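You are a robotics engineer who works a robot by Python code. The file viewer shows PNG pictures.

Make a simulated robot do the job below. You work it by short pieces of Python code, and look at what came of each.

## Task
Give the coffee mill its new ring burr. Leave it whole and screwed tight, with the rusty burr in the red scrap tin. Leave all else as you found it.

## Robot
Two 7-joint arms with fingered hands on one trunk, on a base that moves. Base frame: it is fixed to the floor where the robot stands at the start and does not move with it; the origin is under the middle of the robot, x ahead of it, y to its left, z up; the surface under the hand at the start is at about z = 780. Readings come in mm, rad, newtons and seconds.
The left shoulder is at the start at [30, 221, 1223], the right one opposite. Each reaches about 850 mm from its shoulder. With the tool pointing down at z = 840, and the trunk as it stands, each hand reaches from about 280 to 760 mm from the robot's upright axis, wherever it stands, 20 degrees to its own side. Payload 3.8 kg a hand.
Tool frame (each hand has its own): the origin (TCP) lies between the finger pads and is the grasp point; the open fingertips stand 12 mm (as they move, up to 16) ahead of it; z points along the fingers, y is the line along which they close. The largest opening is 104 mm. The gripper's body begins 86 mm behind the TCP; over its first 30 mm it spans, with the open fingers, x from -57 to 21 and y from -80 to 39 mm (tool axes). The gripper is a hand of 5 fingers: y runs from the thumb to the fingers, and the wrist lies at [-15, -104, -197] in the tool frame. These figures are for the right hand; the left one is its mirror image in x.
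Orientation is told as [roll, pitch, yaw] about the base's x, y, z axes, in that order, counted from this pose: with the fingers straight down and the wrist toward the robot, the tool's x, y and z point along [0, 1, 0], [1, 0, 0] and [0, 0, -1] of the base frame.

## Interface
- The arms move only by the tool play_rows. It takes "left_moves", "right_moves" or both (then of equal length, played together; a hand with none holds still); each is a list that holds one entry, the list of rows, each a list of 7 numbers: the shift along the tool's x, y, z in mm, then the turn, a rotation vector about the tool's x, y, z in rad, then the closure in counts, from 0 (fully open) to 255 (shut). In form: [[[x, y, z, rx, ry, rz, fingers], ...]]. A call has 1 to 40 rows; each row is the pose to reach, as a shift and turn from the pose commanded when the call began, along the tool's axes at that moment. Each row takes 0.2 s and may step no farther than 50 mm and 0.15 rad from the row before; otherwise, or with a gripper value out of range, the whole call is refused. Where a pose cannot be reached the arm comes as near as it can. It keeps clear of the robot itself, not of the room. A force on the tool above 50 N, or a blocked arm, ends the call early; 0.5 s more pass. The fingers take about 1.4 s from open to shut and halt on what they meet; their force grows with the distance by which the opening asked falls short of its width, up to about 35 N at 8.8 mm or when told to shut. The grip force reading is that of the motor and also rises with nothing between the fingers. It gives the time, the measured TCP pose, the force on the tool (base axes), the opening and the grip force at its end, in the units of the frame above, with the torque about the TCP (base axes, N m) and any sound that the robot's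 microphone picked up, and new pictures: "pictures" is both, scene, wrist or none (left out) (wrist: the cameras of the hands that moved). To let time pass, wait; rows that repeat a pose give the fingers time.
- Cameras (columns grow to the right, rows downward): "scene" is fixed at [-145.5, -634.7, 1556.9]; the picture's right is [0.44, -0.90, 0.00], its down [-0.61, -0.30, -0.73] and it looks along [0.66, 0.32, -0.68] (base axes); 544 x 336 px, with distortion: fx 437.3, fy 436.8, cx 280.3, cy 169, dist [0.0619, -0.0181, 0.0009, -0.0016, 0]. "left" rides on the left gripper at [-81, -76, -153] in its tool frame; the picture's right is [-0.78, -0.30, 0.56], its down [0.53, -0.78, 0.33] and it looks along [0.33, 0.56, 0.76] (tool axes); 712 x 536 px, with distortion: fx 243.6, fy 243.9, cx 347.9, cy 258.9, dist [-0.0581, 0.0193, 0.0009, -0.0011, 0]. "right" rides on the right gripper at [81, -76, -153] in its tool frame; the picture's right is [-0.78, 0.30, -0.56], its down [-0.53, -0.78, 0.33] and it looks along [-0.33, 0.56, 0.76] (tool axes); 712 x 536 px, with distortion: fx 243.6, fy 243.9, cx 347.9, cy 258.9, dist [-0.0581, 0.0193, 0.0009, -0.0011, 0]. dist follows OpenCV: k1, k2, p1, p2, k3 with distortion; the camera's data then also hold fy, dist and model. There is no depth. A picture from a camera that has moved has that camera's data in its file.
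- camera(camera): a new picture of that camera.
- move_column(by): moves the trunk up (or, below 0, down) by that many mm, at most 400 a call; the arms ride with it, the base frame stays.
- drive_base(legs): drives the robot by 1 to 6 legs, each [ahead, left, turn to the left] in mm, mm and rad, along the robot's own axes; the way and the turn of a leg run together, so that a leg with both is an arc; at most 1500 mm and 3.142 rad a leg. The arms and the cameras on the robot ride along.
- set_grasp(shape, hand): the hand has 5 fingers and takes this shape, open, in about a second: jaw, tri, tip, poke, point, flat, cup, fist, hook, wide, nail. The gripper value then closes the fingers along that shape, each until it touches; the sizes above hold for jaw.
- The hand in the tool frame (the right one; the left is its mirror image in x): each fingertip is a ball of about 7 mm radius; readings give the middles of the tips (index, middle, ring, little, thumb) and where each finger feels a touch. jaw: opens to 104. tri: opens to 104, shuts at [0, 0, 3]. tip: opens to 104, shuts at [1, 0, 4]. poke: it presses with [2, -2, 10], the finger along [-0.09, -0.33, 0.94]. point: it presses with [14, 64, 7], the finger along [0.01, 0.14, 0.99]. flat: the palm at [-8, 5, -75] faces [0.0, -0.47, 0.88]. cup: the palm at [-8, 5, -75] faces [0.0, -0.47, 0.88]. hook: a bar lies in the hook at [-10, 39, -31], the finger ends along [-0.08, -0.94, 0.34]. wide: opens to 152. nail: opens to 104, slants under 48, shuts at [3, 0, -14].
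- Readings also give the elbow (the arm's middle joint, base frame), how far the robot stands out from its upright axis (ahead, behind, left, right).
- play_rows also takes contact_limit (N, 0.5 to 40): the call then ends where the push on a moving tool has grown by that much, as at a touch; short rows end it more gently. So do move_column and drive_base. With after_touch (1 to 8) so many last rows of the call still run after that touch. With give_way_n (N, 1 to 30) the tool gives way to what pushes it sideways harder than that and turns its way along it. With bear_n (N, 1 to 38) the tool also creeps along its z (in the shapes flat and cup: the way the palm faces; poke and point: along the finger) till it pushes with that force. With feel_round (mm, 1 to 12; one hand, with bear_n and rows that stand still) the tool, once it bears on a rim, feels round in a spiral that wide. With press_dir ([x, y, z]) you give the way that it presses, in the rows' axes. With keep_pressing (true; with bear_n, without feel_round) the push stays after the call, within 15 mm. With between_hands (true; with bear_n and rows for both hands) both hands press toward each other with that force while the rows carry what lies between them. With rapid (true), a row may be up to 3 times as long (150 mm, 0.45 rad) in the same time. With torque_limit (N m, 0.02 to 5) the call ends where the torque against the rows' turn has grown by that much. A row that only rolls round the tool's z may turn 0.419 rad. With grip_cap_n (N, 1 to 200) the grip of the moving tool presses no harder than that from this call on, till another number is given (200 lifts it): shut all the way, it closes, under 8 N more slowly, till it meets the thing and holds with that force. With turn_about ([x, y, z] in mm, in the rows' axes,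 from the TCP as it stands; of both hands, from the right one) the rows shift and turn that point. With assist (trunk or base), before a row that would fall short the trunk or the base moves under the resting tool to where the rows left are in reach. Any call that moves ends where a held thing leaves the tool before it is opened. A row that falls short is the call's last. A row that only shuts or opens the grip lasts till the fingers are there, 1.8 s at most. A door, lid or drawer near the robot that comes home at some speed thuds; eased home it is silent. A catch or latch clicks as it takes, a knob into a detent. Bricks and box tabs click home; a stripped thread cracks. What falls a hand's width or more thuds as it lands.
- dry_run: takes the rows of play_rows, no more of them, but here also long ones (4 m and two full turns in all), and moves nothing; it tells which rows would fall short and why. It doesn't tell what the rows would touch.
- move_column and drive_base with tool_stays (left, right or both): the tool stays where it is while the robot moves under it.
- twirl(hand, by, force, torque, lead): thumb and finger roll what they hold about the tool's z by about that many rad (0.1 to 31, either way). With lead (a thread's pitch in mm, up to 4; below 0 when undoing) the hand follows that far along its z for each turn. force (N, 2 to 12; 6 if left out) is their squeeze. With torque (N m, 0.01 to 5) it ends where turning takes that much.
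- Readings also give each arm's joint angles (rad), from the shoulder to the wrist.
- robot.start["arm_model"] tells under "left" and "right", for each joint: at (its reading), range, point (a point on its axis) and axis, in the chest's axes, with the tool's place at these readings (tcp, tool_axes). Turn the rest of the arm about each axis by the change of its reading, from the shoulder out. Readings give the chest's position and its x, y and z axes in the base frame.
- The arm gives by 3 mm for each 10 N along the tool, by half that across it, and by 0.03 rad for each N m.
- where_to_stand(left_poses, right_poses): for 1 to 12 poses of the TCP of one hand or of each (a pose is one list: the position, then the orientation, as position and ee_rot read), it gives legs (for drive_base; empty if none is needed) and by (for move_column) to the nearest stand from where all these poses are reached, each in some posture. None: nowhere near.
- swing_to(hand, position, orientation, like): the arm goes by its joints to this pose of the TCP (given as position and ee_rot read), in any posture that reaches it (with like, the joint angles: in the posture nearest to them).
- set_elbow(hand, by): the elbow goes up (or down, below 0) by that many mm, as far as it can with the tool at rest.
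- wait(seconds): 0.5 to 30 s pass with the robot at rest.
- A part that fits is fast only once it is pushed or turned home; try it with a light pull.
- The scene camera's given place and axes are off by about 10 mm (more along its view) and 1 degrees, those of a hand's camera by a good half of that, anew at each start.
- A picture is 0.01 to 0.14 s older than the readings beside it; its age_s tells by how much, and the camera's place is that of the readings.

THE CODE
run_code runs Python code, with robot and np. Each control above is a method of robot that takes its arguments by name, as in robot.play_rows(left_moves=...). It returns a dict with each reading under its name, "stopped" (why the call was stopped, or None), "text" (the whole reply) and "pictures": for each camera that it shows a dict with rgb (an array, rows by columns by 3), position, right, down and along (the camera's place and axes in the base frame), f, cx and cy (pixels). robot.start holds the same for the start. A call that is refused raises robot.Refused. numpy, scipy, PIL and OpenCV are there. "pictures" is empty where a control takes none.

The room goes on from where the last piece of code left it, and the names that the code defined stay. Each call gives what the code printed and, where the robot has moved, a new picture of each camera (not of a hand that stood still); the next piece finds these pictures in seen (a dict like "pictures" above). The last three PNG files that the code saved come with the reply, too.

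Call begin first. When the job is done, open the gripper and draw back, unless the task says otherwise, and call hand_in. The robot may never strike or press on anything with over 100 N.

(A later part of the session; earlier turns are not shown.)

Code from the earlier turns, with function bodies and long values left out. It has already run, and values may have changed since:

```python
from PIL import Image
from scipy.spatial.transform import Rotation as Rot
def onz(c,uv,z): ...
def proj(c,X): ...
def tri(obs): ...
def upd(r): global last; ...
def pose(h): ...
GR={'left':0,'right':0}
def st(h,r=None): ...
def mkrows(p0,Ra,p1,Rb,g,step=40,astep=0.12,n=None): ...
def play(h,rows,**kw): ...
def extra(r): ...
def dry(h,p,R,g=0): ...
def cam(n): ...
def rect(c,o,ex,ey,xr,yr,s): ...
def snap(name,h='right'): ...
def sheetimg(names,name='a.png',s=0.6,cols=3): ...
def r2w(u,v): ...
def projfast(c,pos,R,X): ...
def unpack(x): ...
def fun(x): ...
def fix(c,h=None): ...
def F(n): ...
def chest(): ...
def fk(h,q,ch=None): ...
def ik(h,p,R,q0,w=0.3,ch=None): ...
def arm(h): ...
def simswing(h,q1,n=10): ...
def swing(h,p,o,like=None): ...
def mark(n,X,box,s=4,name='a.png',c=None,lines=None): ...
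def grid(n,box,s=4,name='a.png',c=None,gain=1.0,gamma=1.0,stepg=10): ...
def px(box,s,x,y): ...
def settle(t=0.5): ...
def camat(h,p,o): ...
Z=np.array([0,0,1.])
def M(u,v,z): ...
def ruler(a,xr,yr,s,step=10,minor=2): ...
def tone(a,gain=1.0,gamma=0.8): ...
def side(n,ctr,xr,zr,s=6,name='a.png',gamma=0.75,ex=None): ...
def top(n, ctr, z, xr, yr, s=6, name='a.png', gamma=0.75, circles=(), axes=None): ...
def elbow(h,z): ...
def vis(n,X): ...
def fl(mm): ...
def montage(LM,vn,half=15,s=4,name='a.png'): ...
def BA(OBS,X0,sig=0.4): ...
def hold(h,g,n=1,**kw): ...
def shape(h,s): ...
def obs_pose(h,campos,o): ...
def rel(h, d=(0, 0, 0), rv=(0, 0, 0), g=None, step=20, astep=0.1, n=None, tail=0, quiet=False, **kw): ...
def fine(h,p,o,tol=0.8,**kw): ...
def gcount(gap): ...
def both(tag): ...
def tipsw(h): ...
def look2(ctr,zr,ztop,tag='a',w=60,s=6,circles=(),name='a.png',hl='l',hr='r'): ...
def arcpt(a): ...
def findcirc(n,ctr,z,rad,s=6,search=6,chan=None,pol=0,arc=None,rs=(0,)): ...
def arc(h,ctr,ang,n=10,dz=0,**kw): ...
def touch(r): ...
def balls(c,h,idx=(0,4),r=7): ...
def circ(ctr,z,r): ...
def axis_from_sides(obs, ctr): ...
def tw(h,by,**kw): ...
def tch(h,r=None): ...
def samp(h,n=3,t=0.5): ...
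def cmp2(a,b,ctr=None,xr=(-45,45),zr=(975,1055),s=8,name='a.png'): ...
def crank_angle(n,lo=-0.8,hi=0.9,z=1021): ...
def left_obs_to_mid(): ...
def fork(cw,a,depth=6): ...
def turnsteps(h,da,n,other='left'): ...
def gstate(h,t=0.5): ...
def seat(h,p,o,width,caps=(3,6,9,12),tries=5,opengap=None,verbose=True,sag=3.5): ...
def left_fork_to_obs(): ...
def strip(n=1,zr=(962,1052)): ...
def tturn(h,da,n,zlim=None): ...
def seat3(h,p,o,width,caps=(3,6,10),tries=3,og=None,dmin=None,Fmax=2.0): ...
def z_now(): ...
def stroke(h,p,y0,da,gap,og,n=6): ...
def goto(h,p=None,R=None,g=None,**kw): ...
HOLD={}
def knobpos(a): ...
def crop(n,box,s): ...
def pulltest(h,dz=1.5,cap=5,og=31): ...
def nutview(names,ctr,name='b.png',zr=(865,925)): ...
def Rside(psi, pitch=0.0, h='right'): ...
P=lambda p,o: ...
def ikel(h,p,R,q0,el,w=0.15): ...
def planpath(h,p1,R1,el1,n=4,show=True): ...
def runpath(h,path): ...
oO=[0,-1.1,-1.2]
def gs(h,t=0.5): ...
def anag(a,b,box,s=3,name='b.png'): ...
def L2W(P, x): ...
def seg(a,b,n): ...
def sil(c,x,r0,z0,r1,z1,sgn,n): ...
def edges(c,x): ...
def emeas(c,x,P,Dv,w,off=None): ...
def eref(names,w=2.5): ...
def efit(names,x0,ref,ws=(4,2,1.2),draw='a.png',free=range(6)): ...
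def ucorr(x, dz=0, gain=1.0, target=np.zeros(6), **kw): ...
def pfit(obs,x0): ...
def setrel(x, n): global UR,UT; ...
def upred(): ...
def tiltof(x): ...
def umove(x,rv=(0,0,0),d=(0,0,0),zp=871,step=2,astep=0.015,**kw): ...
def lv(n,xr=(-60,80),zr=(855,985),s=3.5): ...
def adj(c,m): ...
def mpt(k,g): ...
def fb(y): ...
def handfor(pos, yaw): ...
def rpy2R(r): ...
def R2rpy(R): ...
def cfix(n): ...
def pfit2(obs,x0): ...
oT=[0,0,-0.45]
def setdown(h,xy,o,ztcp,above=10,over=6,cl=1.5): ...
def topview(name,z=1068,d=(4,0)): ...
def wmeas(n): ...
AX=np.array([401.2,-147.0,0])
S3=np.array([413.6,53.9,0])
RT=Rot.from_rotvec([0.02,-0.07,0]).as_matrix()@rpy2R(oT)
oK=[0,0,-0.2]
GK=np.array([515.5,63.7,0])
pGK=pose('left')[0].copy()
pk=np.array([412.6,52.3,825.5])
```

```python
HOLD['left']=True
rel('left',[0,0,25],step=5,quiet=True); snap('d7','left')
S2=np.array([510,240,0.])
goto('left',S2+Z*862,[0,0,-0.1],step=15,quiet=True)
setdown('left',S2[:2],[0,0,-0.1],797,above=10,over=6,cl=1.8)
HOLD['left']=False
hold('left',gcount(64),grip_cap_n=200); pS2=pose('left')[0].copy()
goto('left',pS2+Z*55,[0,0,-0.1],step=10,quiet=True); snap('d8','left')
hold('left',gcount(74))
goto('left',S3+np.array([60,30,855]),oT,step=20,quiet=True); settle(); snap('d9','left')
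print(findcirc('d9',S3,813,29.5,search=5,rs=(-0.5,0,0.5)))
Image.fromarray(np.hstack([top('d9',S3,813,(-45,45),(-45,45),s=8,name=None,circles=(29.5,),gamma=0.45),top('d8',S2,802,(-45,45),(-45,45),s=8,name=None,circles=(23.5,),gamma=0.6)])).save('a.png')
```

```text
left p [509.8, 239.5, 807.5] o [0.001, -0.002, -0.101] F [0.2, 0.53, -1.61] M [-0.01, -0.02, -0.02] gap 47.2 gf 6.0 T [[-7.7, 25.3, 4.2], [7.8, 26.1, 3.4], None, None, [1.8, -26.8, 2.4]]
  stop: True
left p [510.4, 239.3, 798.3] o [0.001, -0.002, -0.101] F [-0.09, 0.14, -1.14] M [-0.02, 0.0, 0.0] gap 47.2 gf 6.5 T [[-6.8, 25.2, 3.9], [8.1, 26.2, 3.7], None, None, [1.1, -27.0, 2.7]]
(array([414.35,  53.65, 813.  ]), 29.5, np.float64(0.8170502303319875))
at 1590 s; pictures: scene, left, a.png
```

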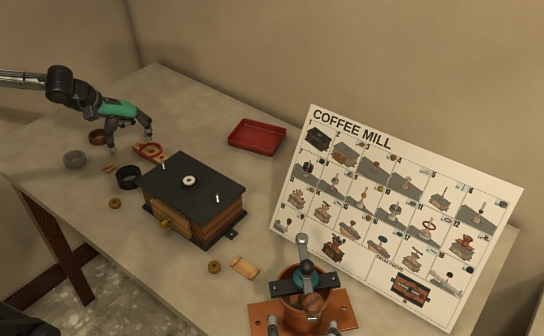

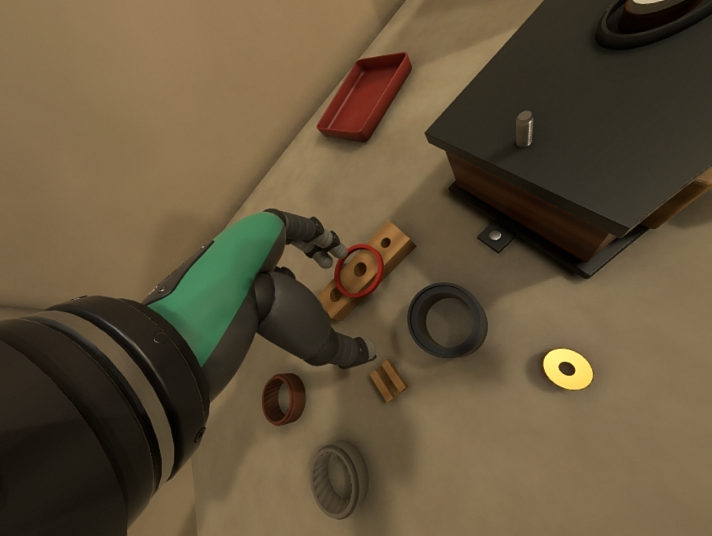

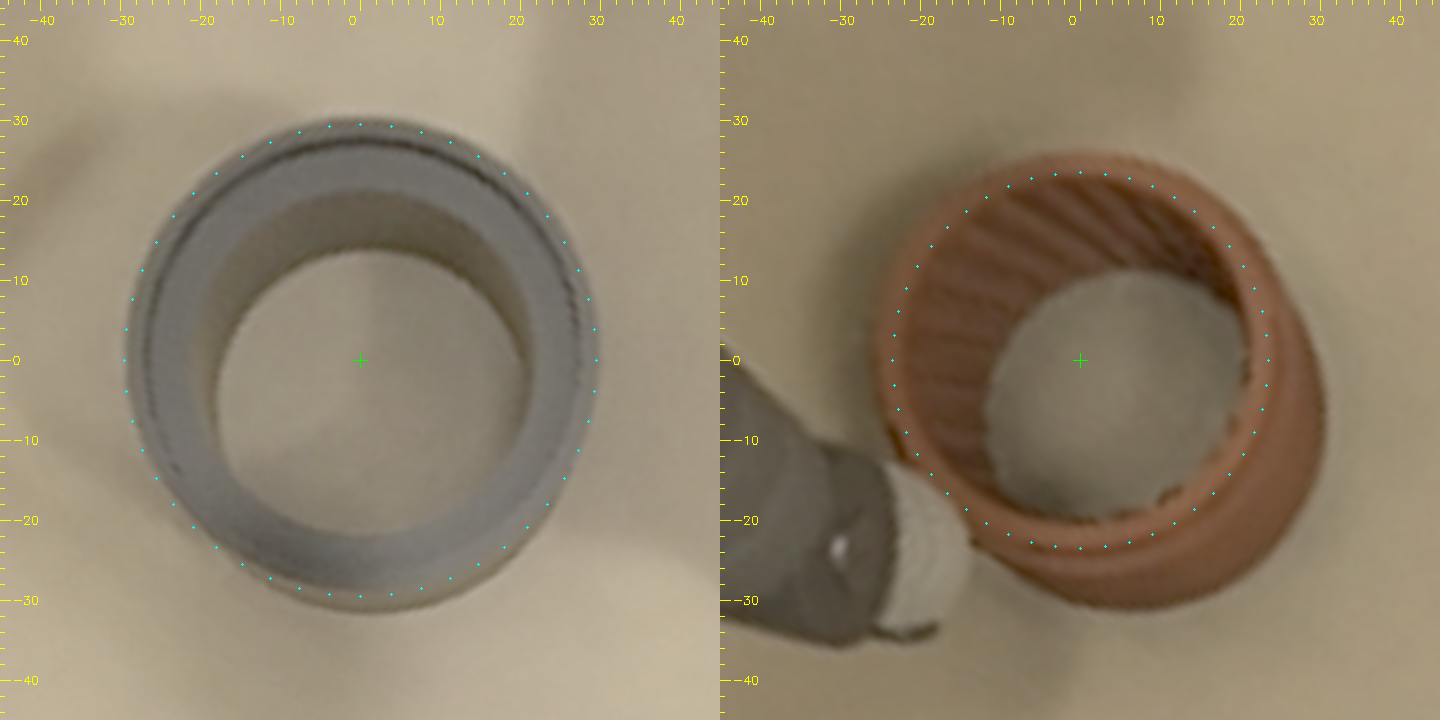

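```python
def exact(h,p,o=None,tol=0.45,n=6):
    R=None if o is None else (rpy2R(o) if np.ndim(o)==1 else o)
    for i in range(n):
        p0,Ra=pose(h); d=np.array(p,float)-p0; rv=np.zeros(3) if R is None else Rot.from_matrix(R@Ra.T).as_rotvec()
        if np.linalg.norm(d[:2])<tol and abs(d[2])<1.2 and np.linalg.norm(rv)<0.008: break
        rel(h,d*0.8,rv*0.7 if np.linalg.norm(rv)>0.005 else (0,0,0),quiet=True,step=5); settle()
    print('  exact',i,(pose(h)[0]-p).round(1))
def descend(h,dz,cl=1.5,step=1.0):
    r=rel(h,[0,0,-dz],step=step,contact_limit=cl,quiet=True); print('  stop:',bool(r['stopped'])); return gs(h)
pk=np.array([413.6,53.6,808.5])
goto('left',pk+Z*35,oT,step=15,quiet=True); goto('left',pk,oT,step=4,contact_limit=2,quiet=True); exact('left',pk,oT)
hold('left',gcount(62))
for c in (3,6): hold('left',255,grip_cap_n=c); gs('left')
ZC=pose('left')[0][2]; HOLD['left']=True
rel('left',[0,0,40],step=8,quiet=True); goto('left',[413,50,940],oT,step=15,quiet=True)
pt=np.array([401.0,-147.3,0])
goto('left',pt+Z*940,oT,step=15,quiet=True); goto('left',pt+Z*922,oT,step=5,quiet=True); exact('left',pt+Z*922,oT); snap('e0','left')
goto('left',pt+Z*909,oT,step=3,quiet=True); exact('left',pt+Z*909,oT)
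descend('left',11); print('seated TCP z would be',ZC-779.8+872.7); snap('e1','left')
```

```text
exact 5 [ 0.5  1.2 -0.4]
left p [414.1, 54.7, 808.3] o [-0.004, -0.002, -0.447] F [0.29, -0.23, 0.23] M [-0.02, 0.01, 0.0] gap 55.1 gf 2.8 T [[-7.4, 27.6, 3.4], [8.3, 29.0, 4.1], None, None, [0.7, -30.5, 3.2]]
left p [414.0, 54.7, 807.9] o [-0.004, -0.002, -0.447] F [0.16, -0.29, 0.3] M [0.02, 0.03, -0.04] gap 53.1 gf 5.5 T [[-7.3, 27.6, 4.5], [8.6, 29.3, 3.5], None, None, [1.0, -29.9, 3.3]]
  exact 5 [-0.5  1.1  0.1]
  exact 5 [ 0.  -0.5  0.3]
  stop: True
left p [400.3, -147.1, 900.5] o [0.0, 0.002, -0.453] F [-0.18, -0.12, 0.91] M [0.02, -0.05, 0.04] gap 53.1 gf 5.5 T [[-7.2, 27.9, 4.2], [7.2, 29.3, 3.3], None, None, [1.0, -30.5, 2.7]]
seated TCP z would be 900.8000000000001
at 1628 s; pictures: scene, left
```

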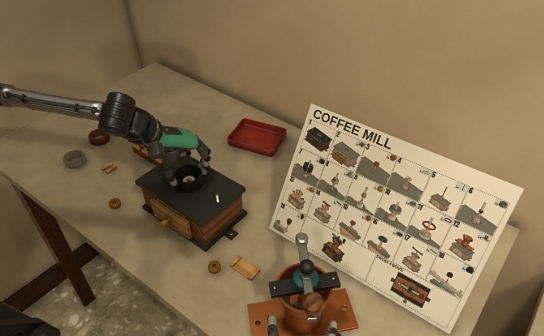

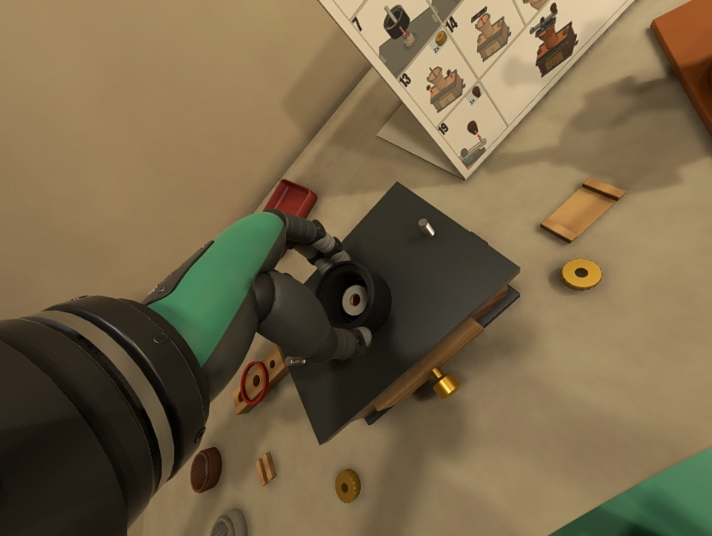

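```python
HOLD['left']=False
hold('left',gcount(72),grip_cap_n=200)
rel('left',[0,0,45],step=8,quiet=True)
topview('e2',z=1085)
cc=findcirc('e2',AX,904.5,29.5,search=4,rs=(-0.5,0,0.5)); cw=findcirc('e2',AX,886.5,5.5,search=4); print(cc,cw)
top('e2',AX,900,(-40,40),(-40,40),s=11,name='a.png',gamma=0.45)
S1=np.array([410.5,231.0,0]); oS1=[0,0,-0.2]
goto('left',[450,100,950],[0,0,-0.3],step=25,quiet=True); hold('left',gcount(68))
goto('left',S1+Z*840,oS1,step=20,quiet=True); settle(); snap('e3','left'); print(findcirc('e3',S1,802,23.5,search=5,rs=(-0.5,0,0.5)))
top('e3',S1,802,(-45,45),(-45,45),s=8,name='b.png',circles=(23.5,),gamma=0.6)
```

```text
[ 399.144 -147.76  1093.746]
(array([ 402.7, -147. ,  904.5]), 29.0, np.float64(0.5586369584913305)) (array([ 400.2, -147.5,  886.5]), 5.5, np.float64(1.528851939911483))
(array([410.  , 231.75, 802.  ]), 23.5, np.float64(0.5862141524285445))
at 1641 s; pictures: scene, left, a.png, b.png
```

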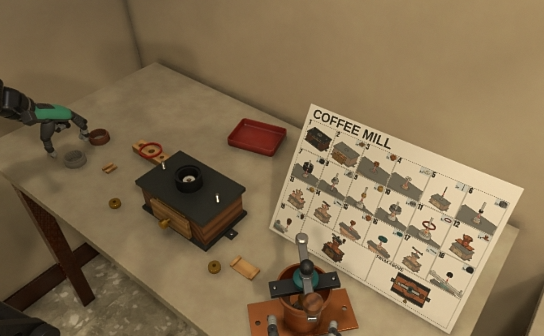

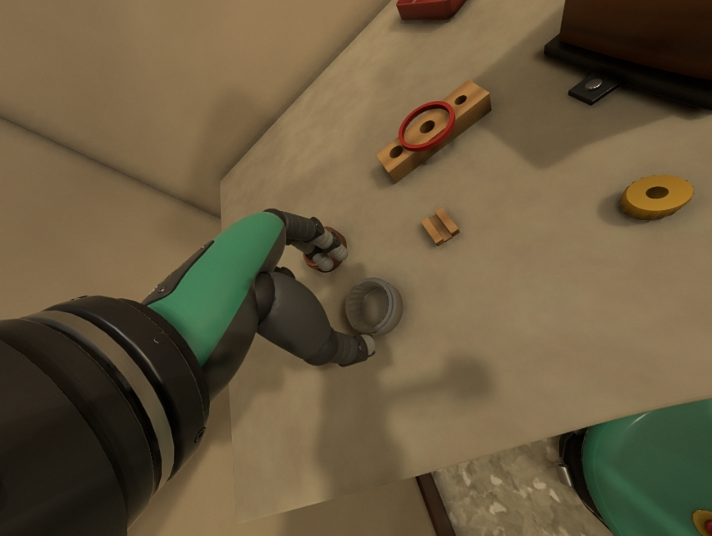

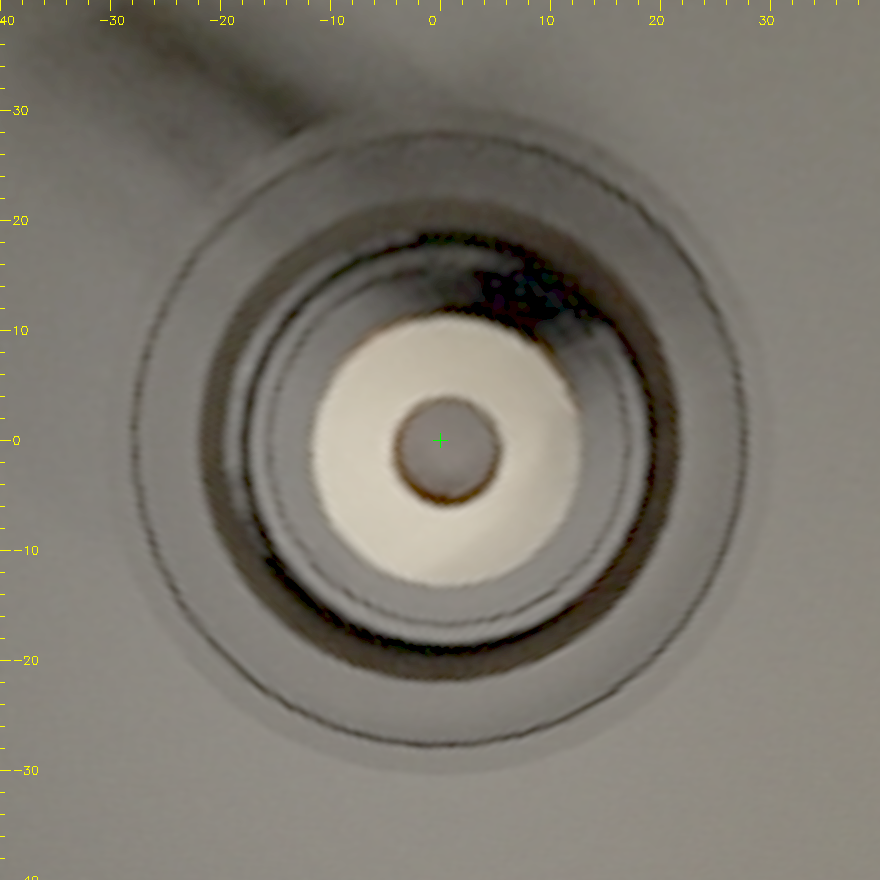

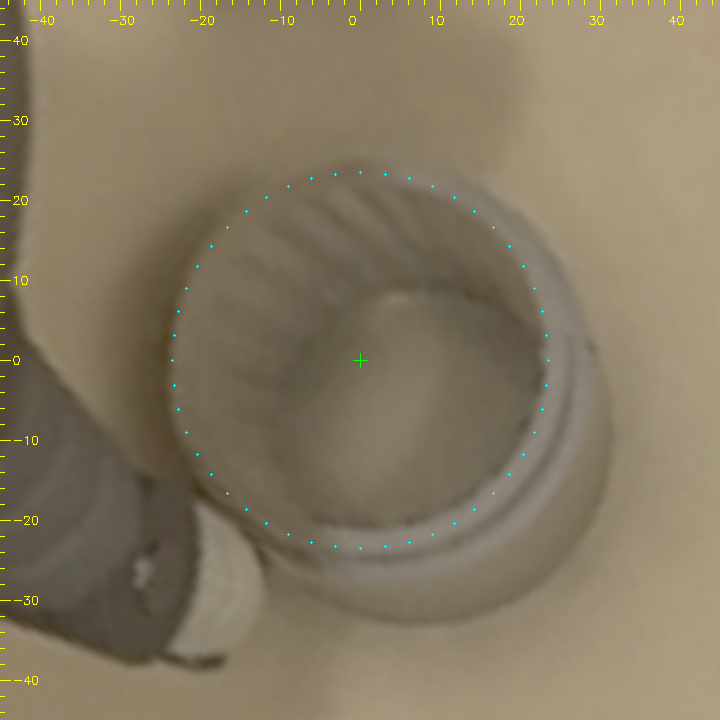

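```python
pk=np.array([410.0,231.3,798.0])
goto('left',pk,oS1,step=4,contact_limit=2,quiet=True); fine('left',pk,oS1)
hold('left',gcount(55))
for c in (3,6.5): hold('left',255,grip_cap_n=c); gs('left')
ZC=pose('left')[0][2]; HOLD['left']=True
rel('left',[0,0,40],step=8,quiet=True); gs('left'); goto('left',[410,150,945],oT,step=15,quiet=True)
pt=np.array([400.4,-147.1,0])
goto('left',pt+Z*945,oT,step=15,quiet=True); goto('left',pt+Z*928,oT,step=4,quiet=True); exact('left',pt+Z*928,oT,tol=0.7,n=3); snap('e4','left')
descend('left',13); print('seated TCP z would be',ZC-797.9+918.2); snap('e5','left')
```

```text
left pos [410.1 231.4 797.4] rot [0.001, -0.002, -0.202] F [0.3, 0.5, -0.4] M [0.0, 0.0, -0.01] gap 68.2 gf 0.1 stop: None
left p [409.9, 231.6, 797.1] o [0.001, 0.0, -0.202] F [-0.02, -0.02, -0.24] M [-0.01, 0.01, -0.01] gap 48.8 gf 3.1 T [[-6.7, 26.7, 3.3], [6.4, 25.9, 4.2], None, None, [0.2, -26.7, 2.8]]
left p [410.0, 231.5, 797.2] o [0.001, -0.002, -0.202] F [0.11, 0.02, 0.19] M [0.01, 0.01, 0.03] gap 47.6 gf 6.4 T [[-6.5, 26.0, 4.4], [6.9, 26.1, 3.8], None, None, [0.9, -25.7, 3.0]]
left p [409.7, 231.0, 839.6] o [-0.003, 0.006, -0.203] F [0.2, -0.01, -1.28] M [0.04, 0.02, 0.02] gap 47.2 gf 6.3 T [[-6.9, 26.3, 4.4], [6.8, 26.1, 4.0], None, None, [-0.2, -26.9, 2.4]]
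  exact 0 [-0.5 -0.3 -0.9]
  stop: True
left p [400.7, -147.8, 918.8] o [-0.007, 0.002, -0.45] F [0.25, -0.12, -0.71] M [0.02, 0.01, 0.01] gap 47.0 gf 6.9 T [[-6.9, 27.0, 4.7], [7.3, 26.0, 3.7], None, None, [1.3, -26.0, 2.7]]
seated TCP z would be 917.5000000000001
at 1663 s; pictures: scene, left
```

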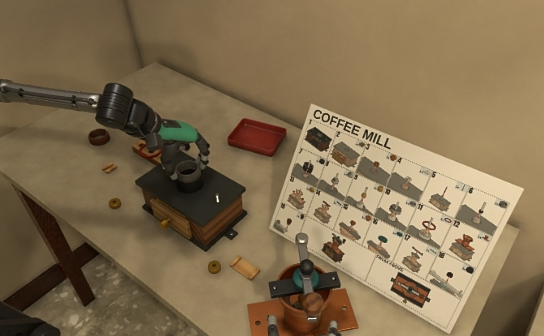

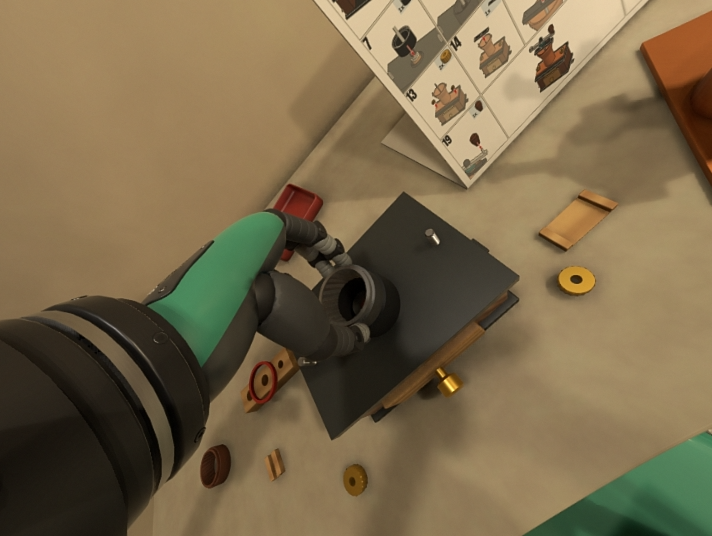

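```python
descend('left',2,cl=3.0,step=0.7)
HOLD['left']=False
hold('left',gcount(68),grip_cap_n=200)
rel('left',[0,0,45],step=8,quiet=True)
topview('e6',z=1095)
print(findcirc('e6',AX,922,23.5,search=4,rs=(-0.5,0,0.5)),findcirc('e6',AX,886.5,5.5,search=4))
top('e6',AX,912,(-40,40),(-40,40),s=10,name='a.png',gamma=0.45)
def sideview(name,cam=(325,140,925)):
    hold('left',gcount(8)); pp=obs_pose('left',cam,oO)
    goto('left',[470,0,1000],[0,-0.5,-0.8],step=25,quiet=True); goto('left',pp+Z*30,oO,step=25,quiet=True); goto('left',pp,oO,step=10,contact_limit=3,quiet=True); settle(); snap(name,'left')
sideview('e7',(335,90,915))
side('e7',AX,(-45,45),(865,940),s=10,name='b.png',gamma=0.5)
```

```text
stop: True
left p [400.8, -147.6, 918.6] o [-0.007, 0.002, -0.45] F [-0.36, 0.28, -0.34] M [-0.05, -0.02, 0.0] gap 47.0 gf 6.1 T [[-7.2, 26.5, 4.3], [6.1, 26.1, 4.7], None, None, [0.2, -25.8, 2.2]]
[ 400.681 -147.226 1102.875]
(array([ 402.95, -146.75,  922.  ]), 24.0, np.float64(1.0061442066234048)) (array([ 401.45, -148.25,  886.5 ]), 5.5, np.float64(1.2143591095091322))
at 1679 s; pictures: scene, left, a.png, b.png
```

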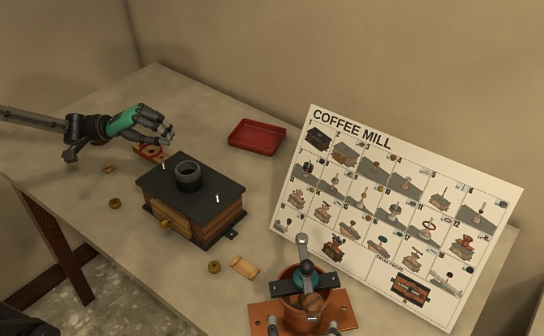

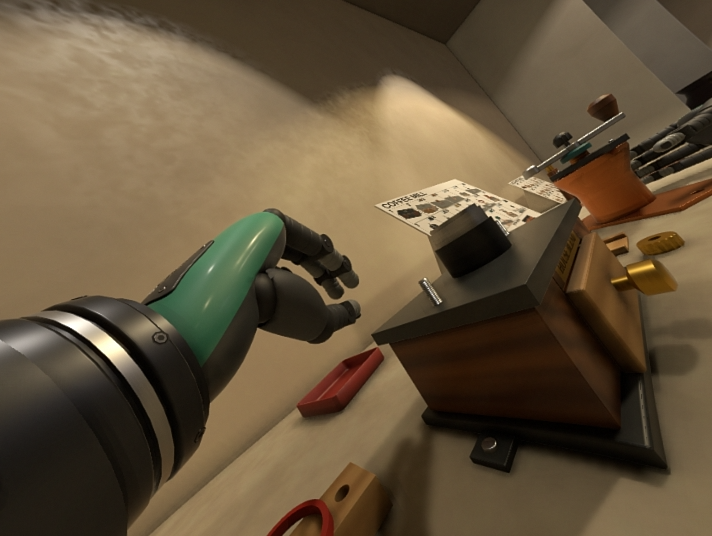

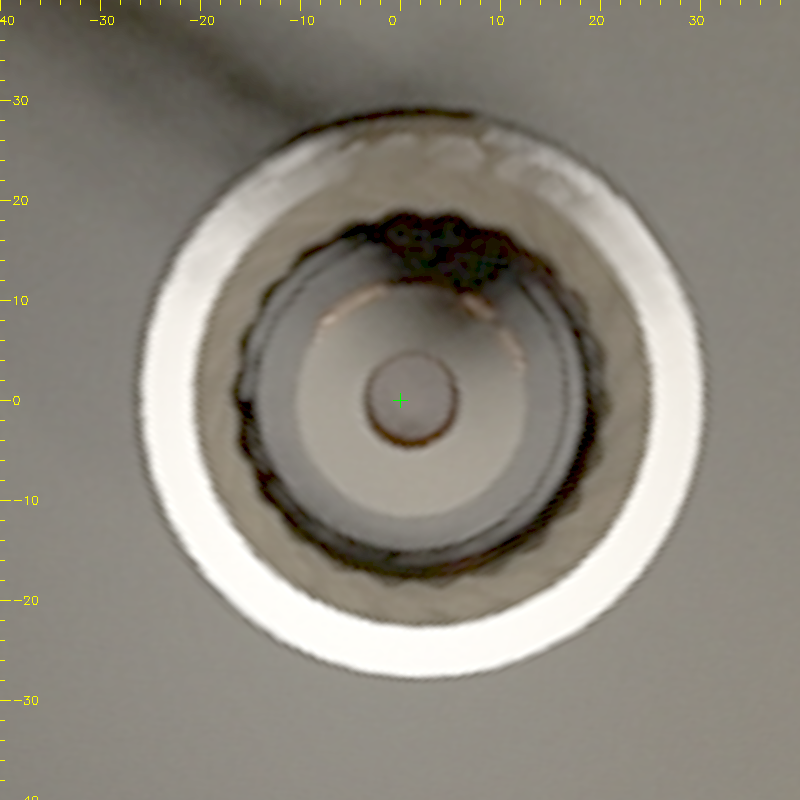

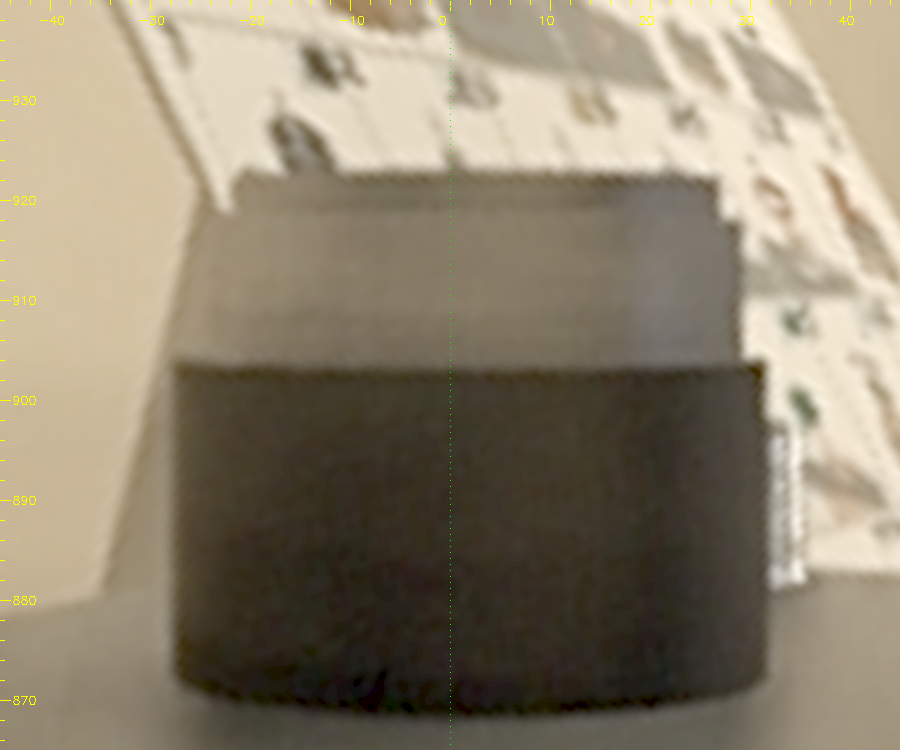

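```python
oF=[0,-1.1,-0.3]; pF=obs_pose('left',[215,-45,915],oF); print(pF)
r=dry('left',pF,oF)
if 'every row' in r['text']:
    goto('left',pF+np.array([10,30,30]),[0,-1.1,-0.6],step=20,quiet=True); goto('left',pF,oF,step=10,contact_limit=3,quiet=True); settle(); snap('e8','left'); arm('left')
    Image.fromarray(np.hstack([side(n,AX,(-38,38),(865,935),s=10,name=None,gamma=0.5) for n in ('e7','e8')])).save('b.png')
```

```text
[402.135 -18.101 913.332]
every row is in reach
left fingertips at the last pose, as now bent (base frame): [[408.0, -29.0, 921.0], [414.0, -12.0, 921.0], [359.0, 22.0, 932.0], [357.0, 34.0, 934.0], [400.0, -17.0, 901.0]]
left q [0.227, 0.382, -1.065, 1.51, 1.381, 0.798, -0.965] elbow [10.0, 304.6, 1028.4]
at 1683 s; pictures: scene, left, b.png
```

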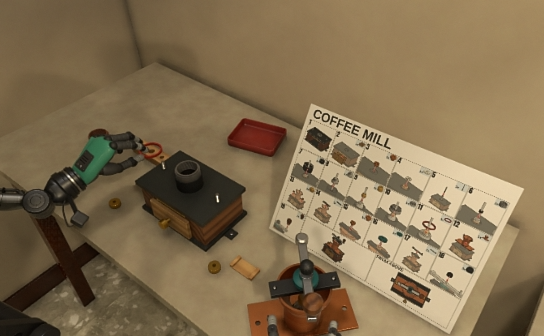

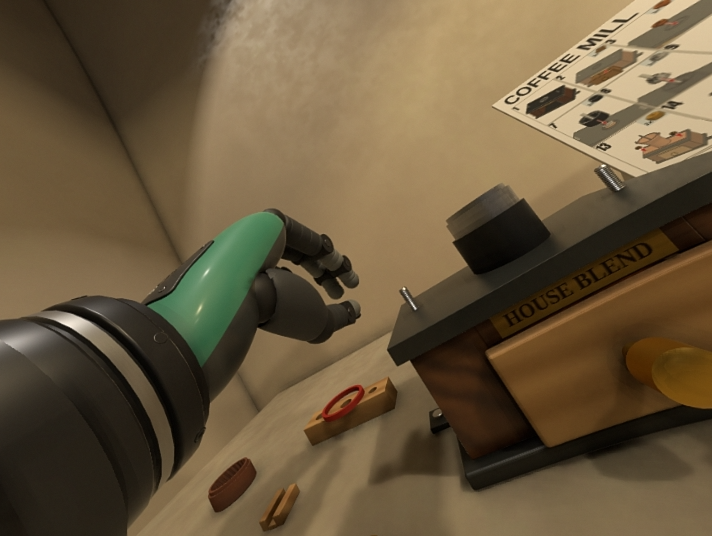

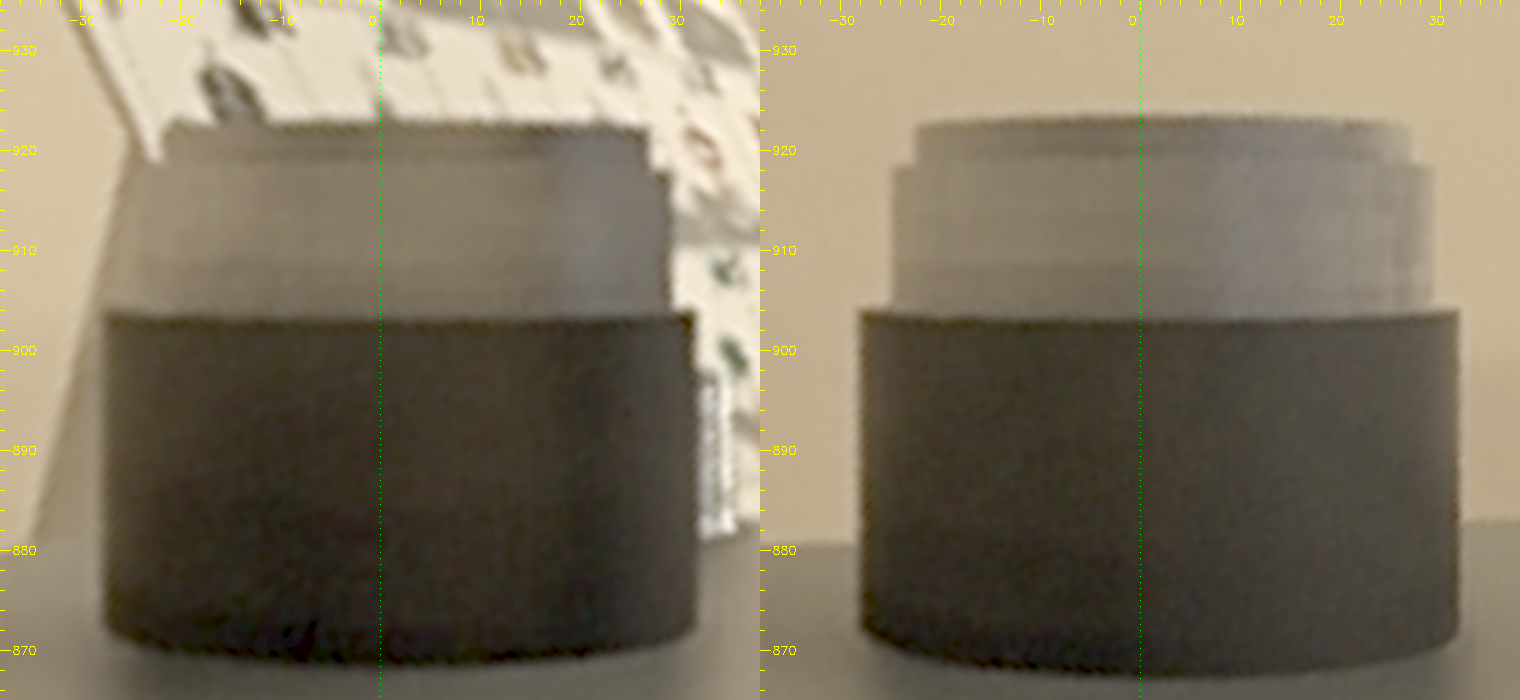

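```python
goto('left',pF+np.array([20,60,50]),[0,-0.7,-0.3],step=20,quiet=True)
hold('left',gcount(72))
GK=np.array([514.6,64.4,0])
goto('left',GK+Z*900,oK,step=25,quiet=True); goto('left',GK+Z*840,oK,step=15,quiet=True); settle(); snap('f0','left'); print(findcirc('f0',GK,808,29.5,search=5,rs=(-0.5,0,0.5)))
pk=GK+Z*810.3
goto('left',pk,oK,step=4,contact_limit=2,quiet=True); fine('left',pk,oK)
play('left',[[0,0,0,0,0,0,int(g)] for g in np.linspace(gcount(68),gcount(60),3)],grip_cap_n=2.5)
hold('left',255,grip_cap_n=2.5); gs('left'); hold('left',255,grip_cap_n=4); gs('left')
ZC=pose('left')[0][2]; HOLD['left']=True
rel('left',[0,0,40],step=6,quiet=True); gs('left'); goto('left',[480,30,950],oT,step=15,quiet=True)
pt=np.array([401.0,-147.6,0])
goto('left',pt+Z*950,oT,step=15,quiet=True); goto('left',pt+Z*935,oT,step=4,quiet=True); exact('left',pt+Z*935,oT,tol=0.7,n=3); gs('left'); snap('f1','left')
grid('f1',(290,235,410,365),s=7,name='a.png',gamma=0.6)
```

```text
!! None ['left hand out of reach, approached as far as the arm can: row 2 (row 2: joint 5 at its end (1 is at the shoulder); short by 13.0 mm and 0.087 rad)']
Traceback (most recent call last):
  File "code176", line 4, in <module>
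    goto('left',GK+Z*900,oK,step=25,quiet=True); goto('left',GK+Z*840,oK,step=15,quiet=True); settle(); snap('f0','left'); print(findcirc('f0',GK,808,29.5,search=5,rs=(-0.5,0,0.5)))
    ~~~~^^^^^^^^^^^^^^^^^^^^^^^^^^^^^^^^^^^^^^^
  File "code87", line 13, in goto
    if 'contact_limit' not in kw: raise RuntimeError('move stopped')
                                  ^^^^^^^^^^^^^^^^^^^^^^^^^^^^^^^^^^
RuntimeError: move stopped
at 1686 s; pictures: scene, left
```

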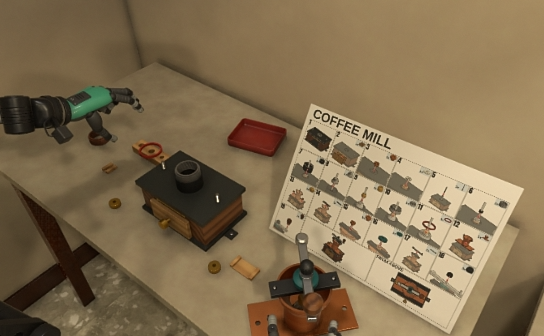

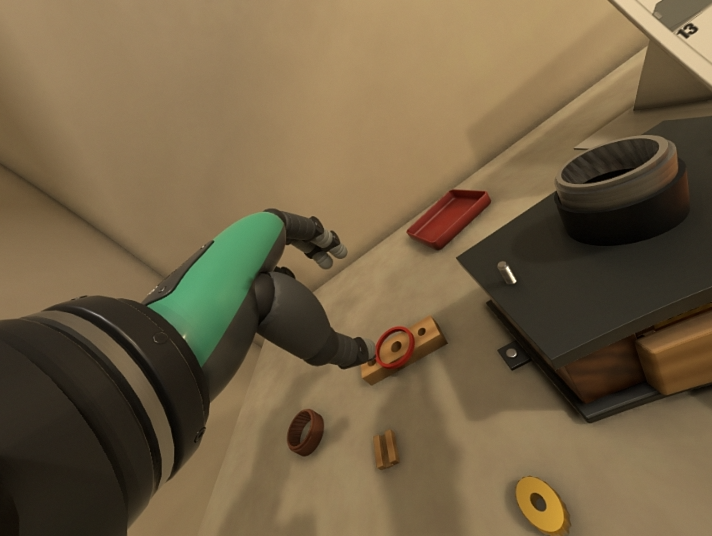

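```python
st('left'); arm('left')
q,e=ik('left',np.array([490,110,960.]),rpy2R(oK),np.array([0.5,0.5,-0.6,1.7,0.4,-1.3,0.4])); print(q,e); simswing('left',q,6)
```

```text
left pos [442.3  49.4 949.5] rot [-0.002, -0.549, -0.276] F [-0.7, 0.9, 0.1] M [-0.04, -0.01, 0.0] gap 73.3 gf 0.0 stop: None
left q [0.541, 0.667, -1.075, 1.88, 2.855, 0.799, -1.936] elbow [70.6, 381.1, 1091.1]
[ 0.635  0.369 -0.616  1.563  0.398 -1.27   0.396] 0.0001584395203084959
0.0 [442.  48. 950.] [-0.002 -0.548 -0.275] wrist [ 261.  115. 1064.] elbow [  69.  382. 1091.]
0.2 [ 472.   -6. 1046.] [-0.214 -0.906 -0.323] wrist [ 287.  116. 1080.] elbow [  78.  370. 1089.]
0.3 [ 457.  -51. 1093.] [-0.234 -1.044 -0.587] wrist [ 311.  119. 1097.] elbow [  86.  358. 1086.]
0.5 [ 440.  -71. 1080.] [-0.142 -0.92  -0.878] wrist [ 334.  123. 1114.] elbow [  94.  347. 1085.]
0.7 [ 444.  -51. 1031.] [-0.139 -0.611 -0.899] wrist [ 355.  129. 1129.] elbow [ 101.  335. 1084.]
0.8 [468.  14. 983.] [-0.121 -0.254 -0.664] wrist [ 373.  137. 1144.] elbow [ 109.  323. 1083.]
1.0 [490. 110. 960.] [-0.  -0.  -0.2] wrist [ 391.  145. 1157.] elbow [ 115.  311. 1084.]
at 1686 s; pictures: none, as the robot has not moved
```

```python
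swing('left',[490,110,960],oK,like=q)
goto('left',GK+Z*900,oK,step=25,quiet=True); goto('left',GK+Z*840,oK,step=15,quiet=True); settle(); snap('f0','left'); print(findcirc('f0',GK,808,29.5,search=5,rs=(-0.5,0,0.5)))
pk=GK+Z*810.3
goto('left',pk,oK,step=4,contact_limit=2,quiet=True); fine('left',pk,oK)
play('left',[[0,0,0,0,0,0,int(g)] for g in np.linspace(gcount(68),gcount(60),3)],grip_cap_n=2.5)
hold('left',255,grip_cap_n=2.5); gs('left'); hold('left',255,grip_cap_n=4); gs('left')
ZC=pose('left')[0][2]; HOLD['left']=True
rel('left',[0,0,40],step=6,quiet=True); gs('left'); goto('left',[480,30,950],oT,step=15,quiet=True)
pt=np.array([401.0,-147.6,0])
goto('left',pt+Z*950,oT,step=15,quiet=True); goto('left',pt+Z*935,oT,step=4,quiet=True); exact('left',pt+Z*935,oT,tol=0.7,n=3); gs('left'); snap('f1','left')
grid('f1',(290,235,410,365),s=7,name='a.png',gamma=0.6)
```

```text
left pos [489.6 110.2 960.4] rot [-0.003, 0.002, -0.202] F [-0.2, 0.2, 0.2] M [0.0, -0.04, -0.02] gap 73.3 gf 0.0 stop: None
left q [0.632, 0.375, -0.618, 1.569, 0.407, -1.269, 0.396] elbow [115.8, 312.0, 1085.4]
(array([513.85,  63.65, 808.  ]), 30.0, np.float64(0.8215653342858695))
left pos [514.4  63.5 809.5] rot [-0.001, 0.004, -0.201] F [-0.3, 0.5, 0.7] M [0.0, 0.02, -0.01] gap 73.3 gf 0.1 stop: None
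left p [514.4, 63.6, 809.5] o [-0.001, 0.004, -0.201] F [-0.44, 0.07, 0.11] M [0.01, 0.0, -0.01] gap 53.9 gf 2.6 T [[-7.1, 27.2, 3.9], [7.4, 28.1, 3.7], None, None, [1.2, -28.9, 3.2]]
left p [514.4, 63.6, 809.4] o [-0.001, 0.004, -0.201] F [0.0, -0.13, -0.22] M [-0.01, 0.02, 0.04] gap 52.0 gf 4.3 T [[-7.7, 27.4, 3.9], [7.7, 27.0, 4.0], None, None, [0.2, -28.8, 3.3]]
left p [514.8, 63.9, 849.2] o [-0.001, 0.004, -0.201] F [0.22, 0.43, -0.29] M [0.01, -0.02, -0.01] gap 52.5 gf 3.7 T [[-7.1, 26.4, 4.6], [8.1, 28.3, 3.9], None, None, [0.7, -29.2, 2.8]]
  exact 2 [-0.3 -1.   0.5]
left p [400.7, -148.6, 935.4] o [0.001, 0.002, -0.452] F [0.18, -0.02, -0.09] M [-0.02, -0.01, -0.01] gap 52.0 gf 4.5 T [[-7.7, 27.4, 3.9], [8.4, 27.4, 3.8], None, None, [0.8, -28.4, 3.4]]
at 1713 s; pictures: scene, left, a.png
```

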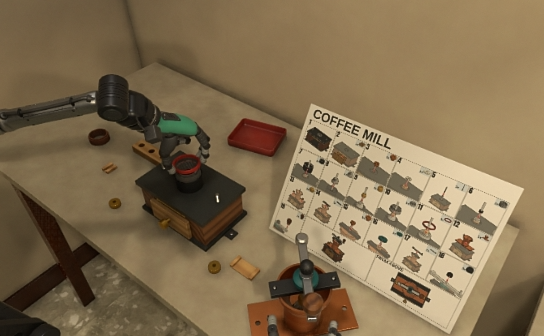

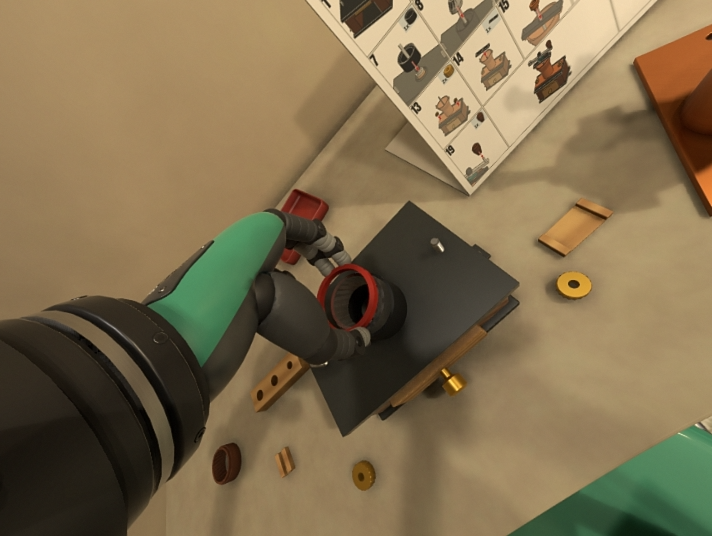

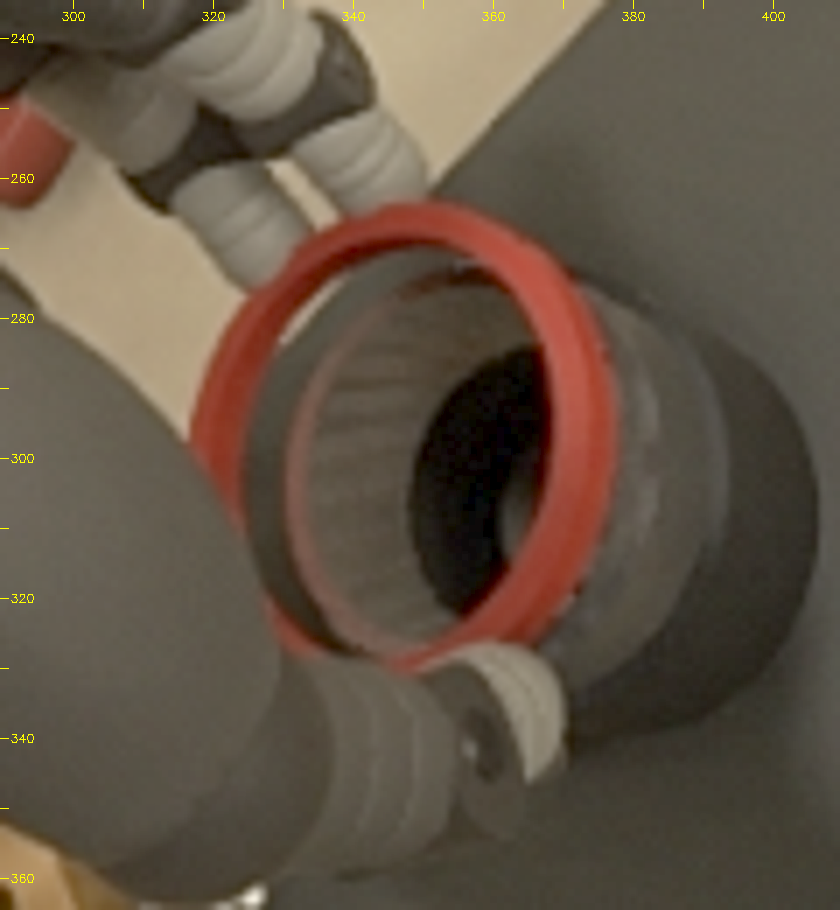

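```python
descend('left',11,cl=1.3); print('seated would be about',ZC-809.9+926); snap('f2','left')
Image.fromarray(np.hstack([grid(n,(300,245,400,350),s=7,name=None,gamma=0.6) for n in ('f2','e5')])).save('a.png')
```

```text
stop: True
left p [402.2, -149.9, 929.0] o [0.001, 0.002, -0.452] F [0.2, 1.03, 1.31] M [0.02, 0.0, -0.02] gap 52.9 gf 3.6 T [[-7.2, 26.8, 3.7], [8.6, 28.2, 3.6], None, None, [-0.1, -29.0, 2.8]]
seated would be about 925.5
at 1716 s; pictures: scene, left, a.png
```

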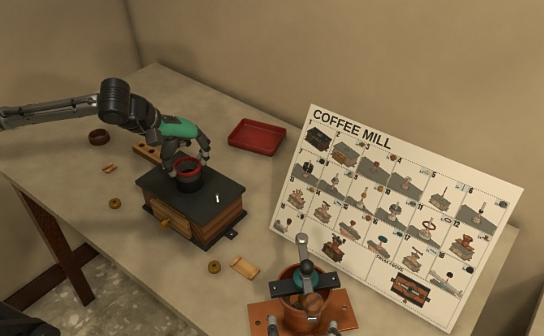

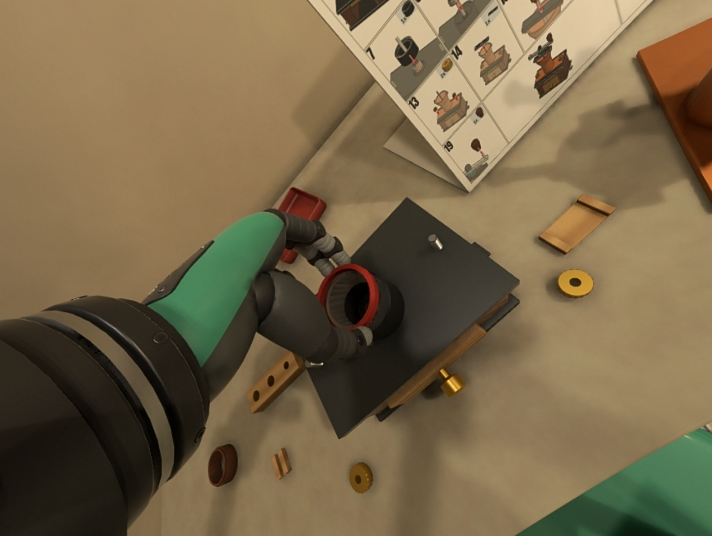

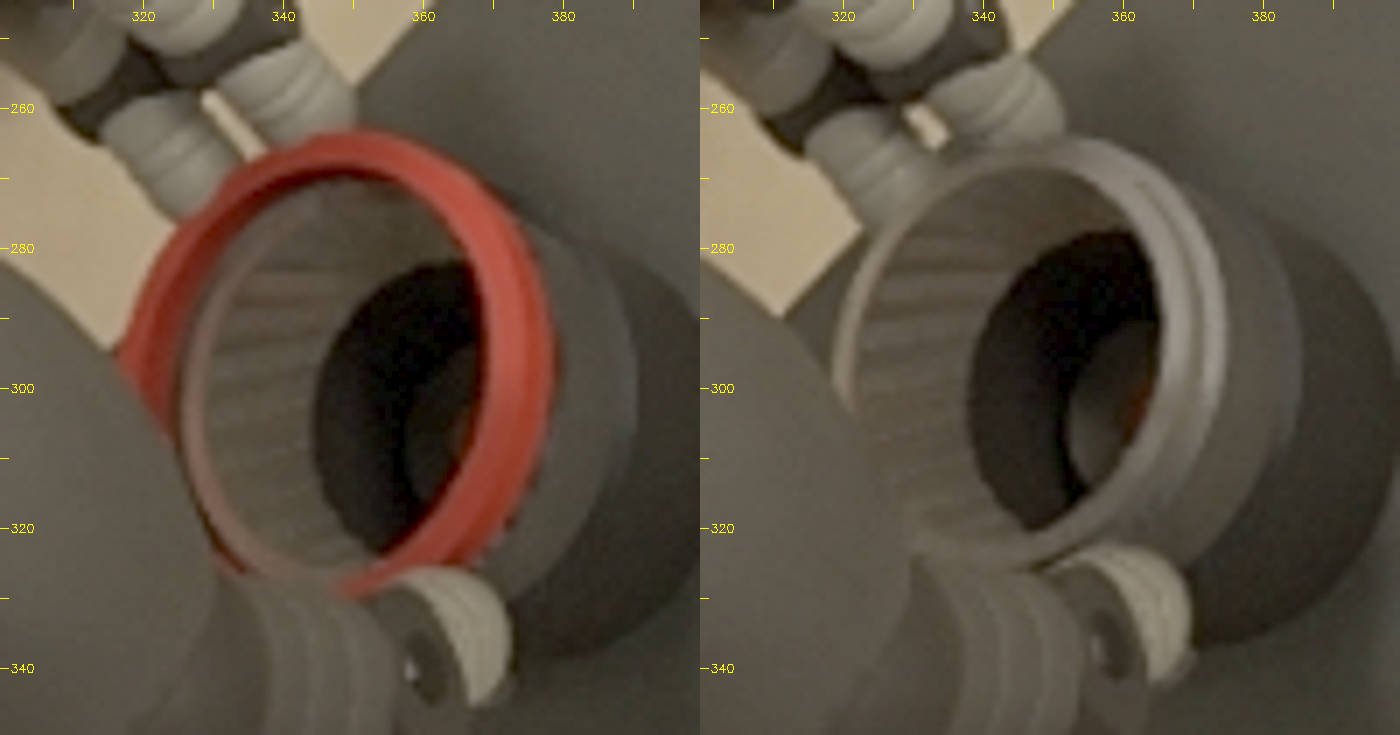

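```python
def wiggle(h,ctr,z0,z1,r=1.3,turns=1.0,n=10,**kw):
    p0,Ra=pose(h); rows=[]
    for t in np.linspace(0,1,n):
        a=2*np.pi*turns*t; q=np.array([ctr[0]+r*np.cos(a),ctr[1]+r*np.sin(a),z0+(z1-z0)*t]); rows.append([*(Ra.T@(q-p0)).tolist(),0,0,0,GR[h]])
    q=np.array([ctr[0],ctr[1],z1]); rows.append([*(Ra.T@(q-p0)).tolist(),0,0,0,GR[h]])
    r_=play(h,rows,**kw); extra(r_); return gs(h)
wiggle('left',[401.0,-147.8],929,927,r=1.3,turns=1.25,n=12); snap('f3','left')
descend('left',3,cl=1.5,step=0.7); snap('f4','left')
Image.fromarray(np.hstack([grid(n,(300,245,400,350),s=7,name=None,gamma=0.6) for n in ('f3','f4')])).save('a.png')
```

```text
| left joints allow a turn about the tool's z of: [1.571, -0.698]
left p [400.0, -145.8, 926.4] o [0.0, 0.002, -0.452] F [0.48, -0.61, 2.05] M [0.03, -0.01, 0.01] gap 53.1 gf 3.9 T [[-7.0, 27.3, 3.8], [8.2, 28.1, 3.4], None, None, [1.3, -28.8, 2.1]]
  stop: True
left p [400.1, -146.2, 926.2] o [0.0, 0.002, -0.452] F [0.03, -0.01, 1.91] M [0.0, 0.05, -0.02] gap 53.1 gf 4.1 T [[-7.2, 27.0, 3.9], [8.0, 28.0, 3.9], None, None, [0.7, -29.2, 3.4]]
at 1721 s; pictures: scene, a.png
```

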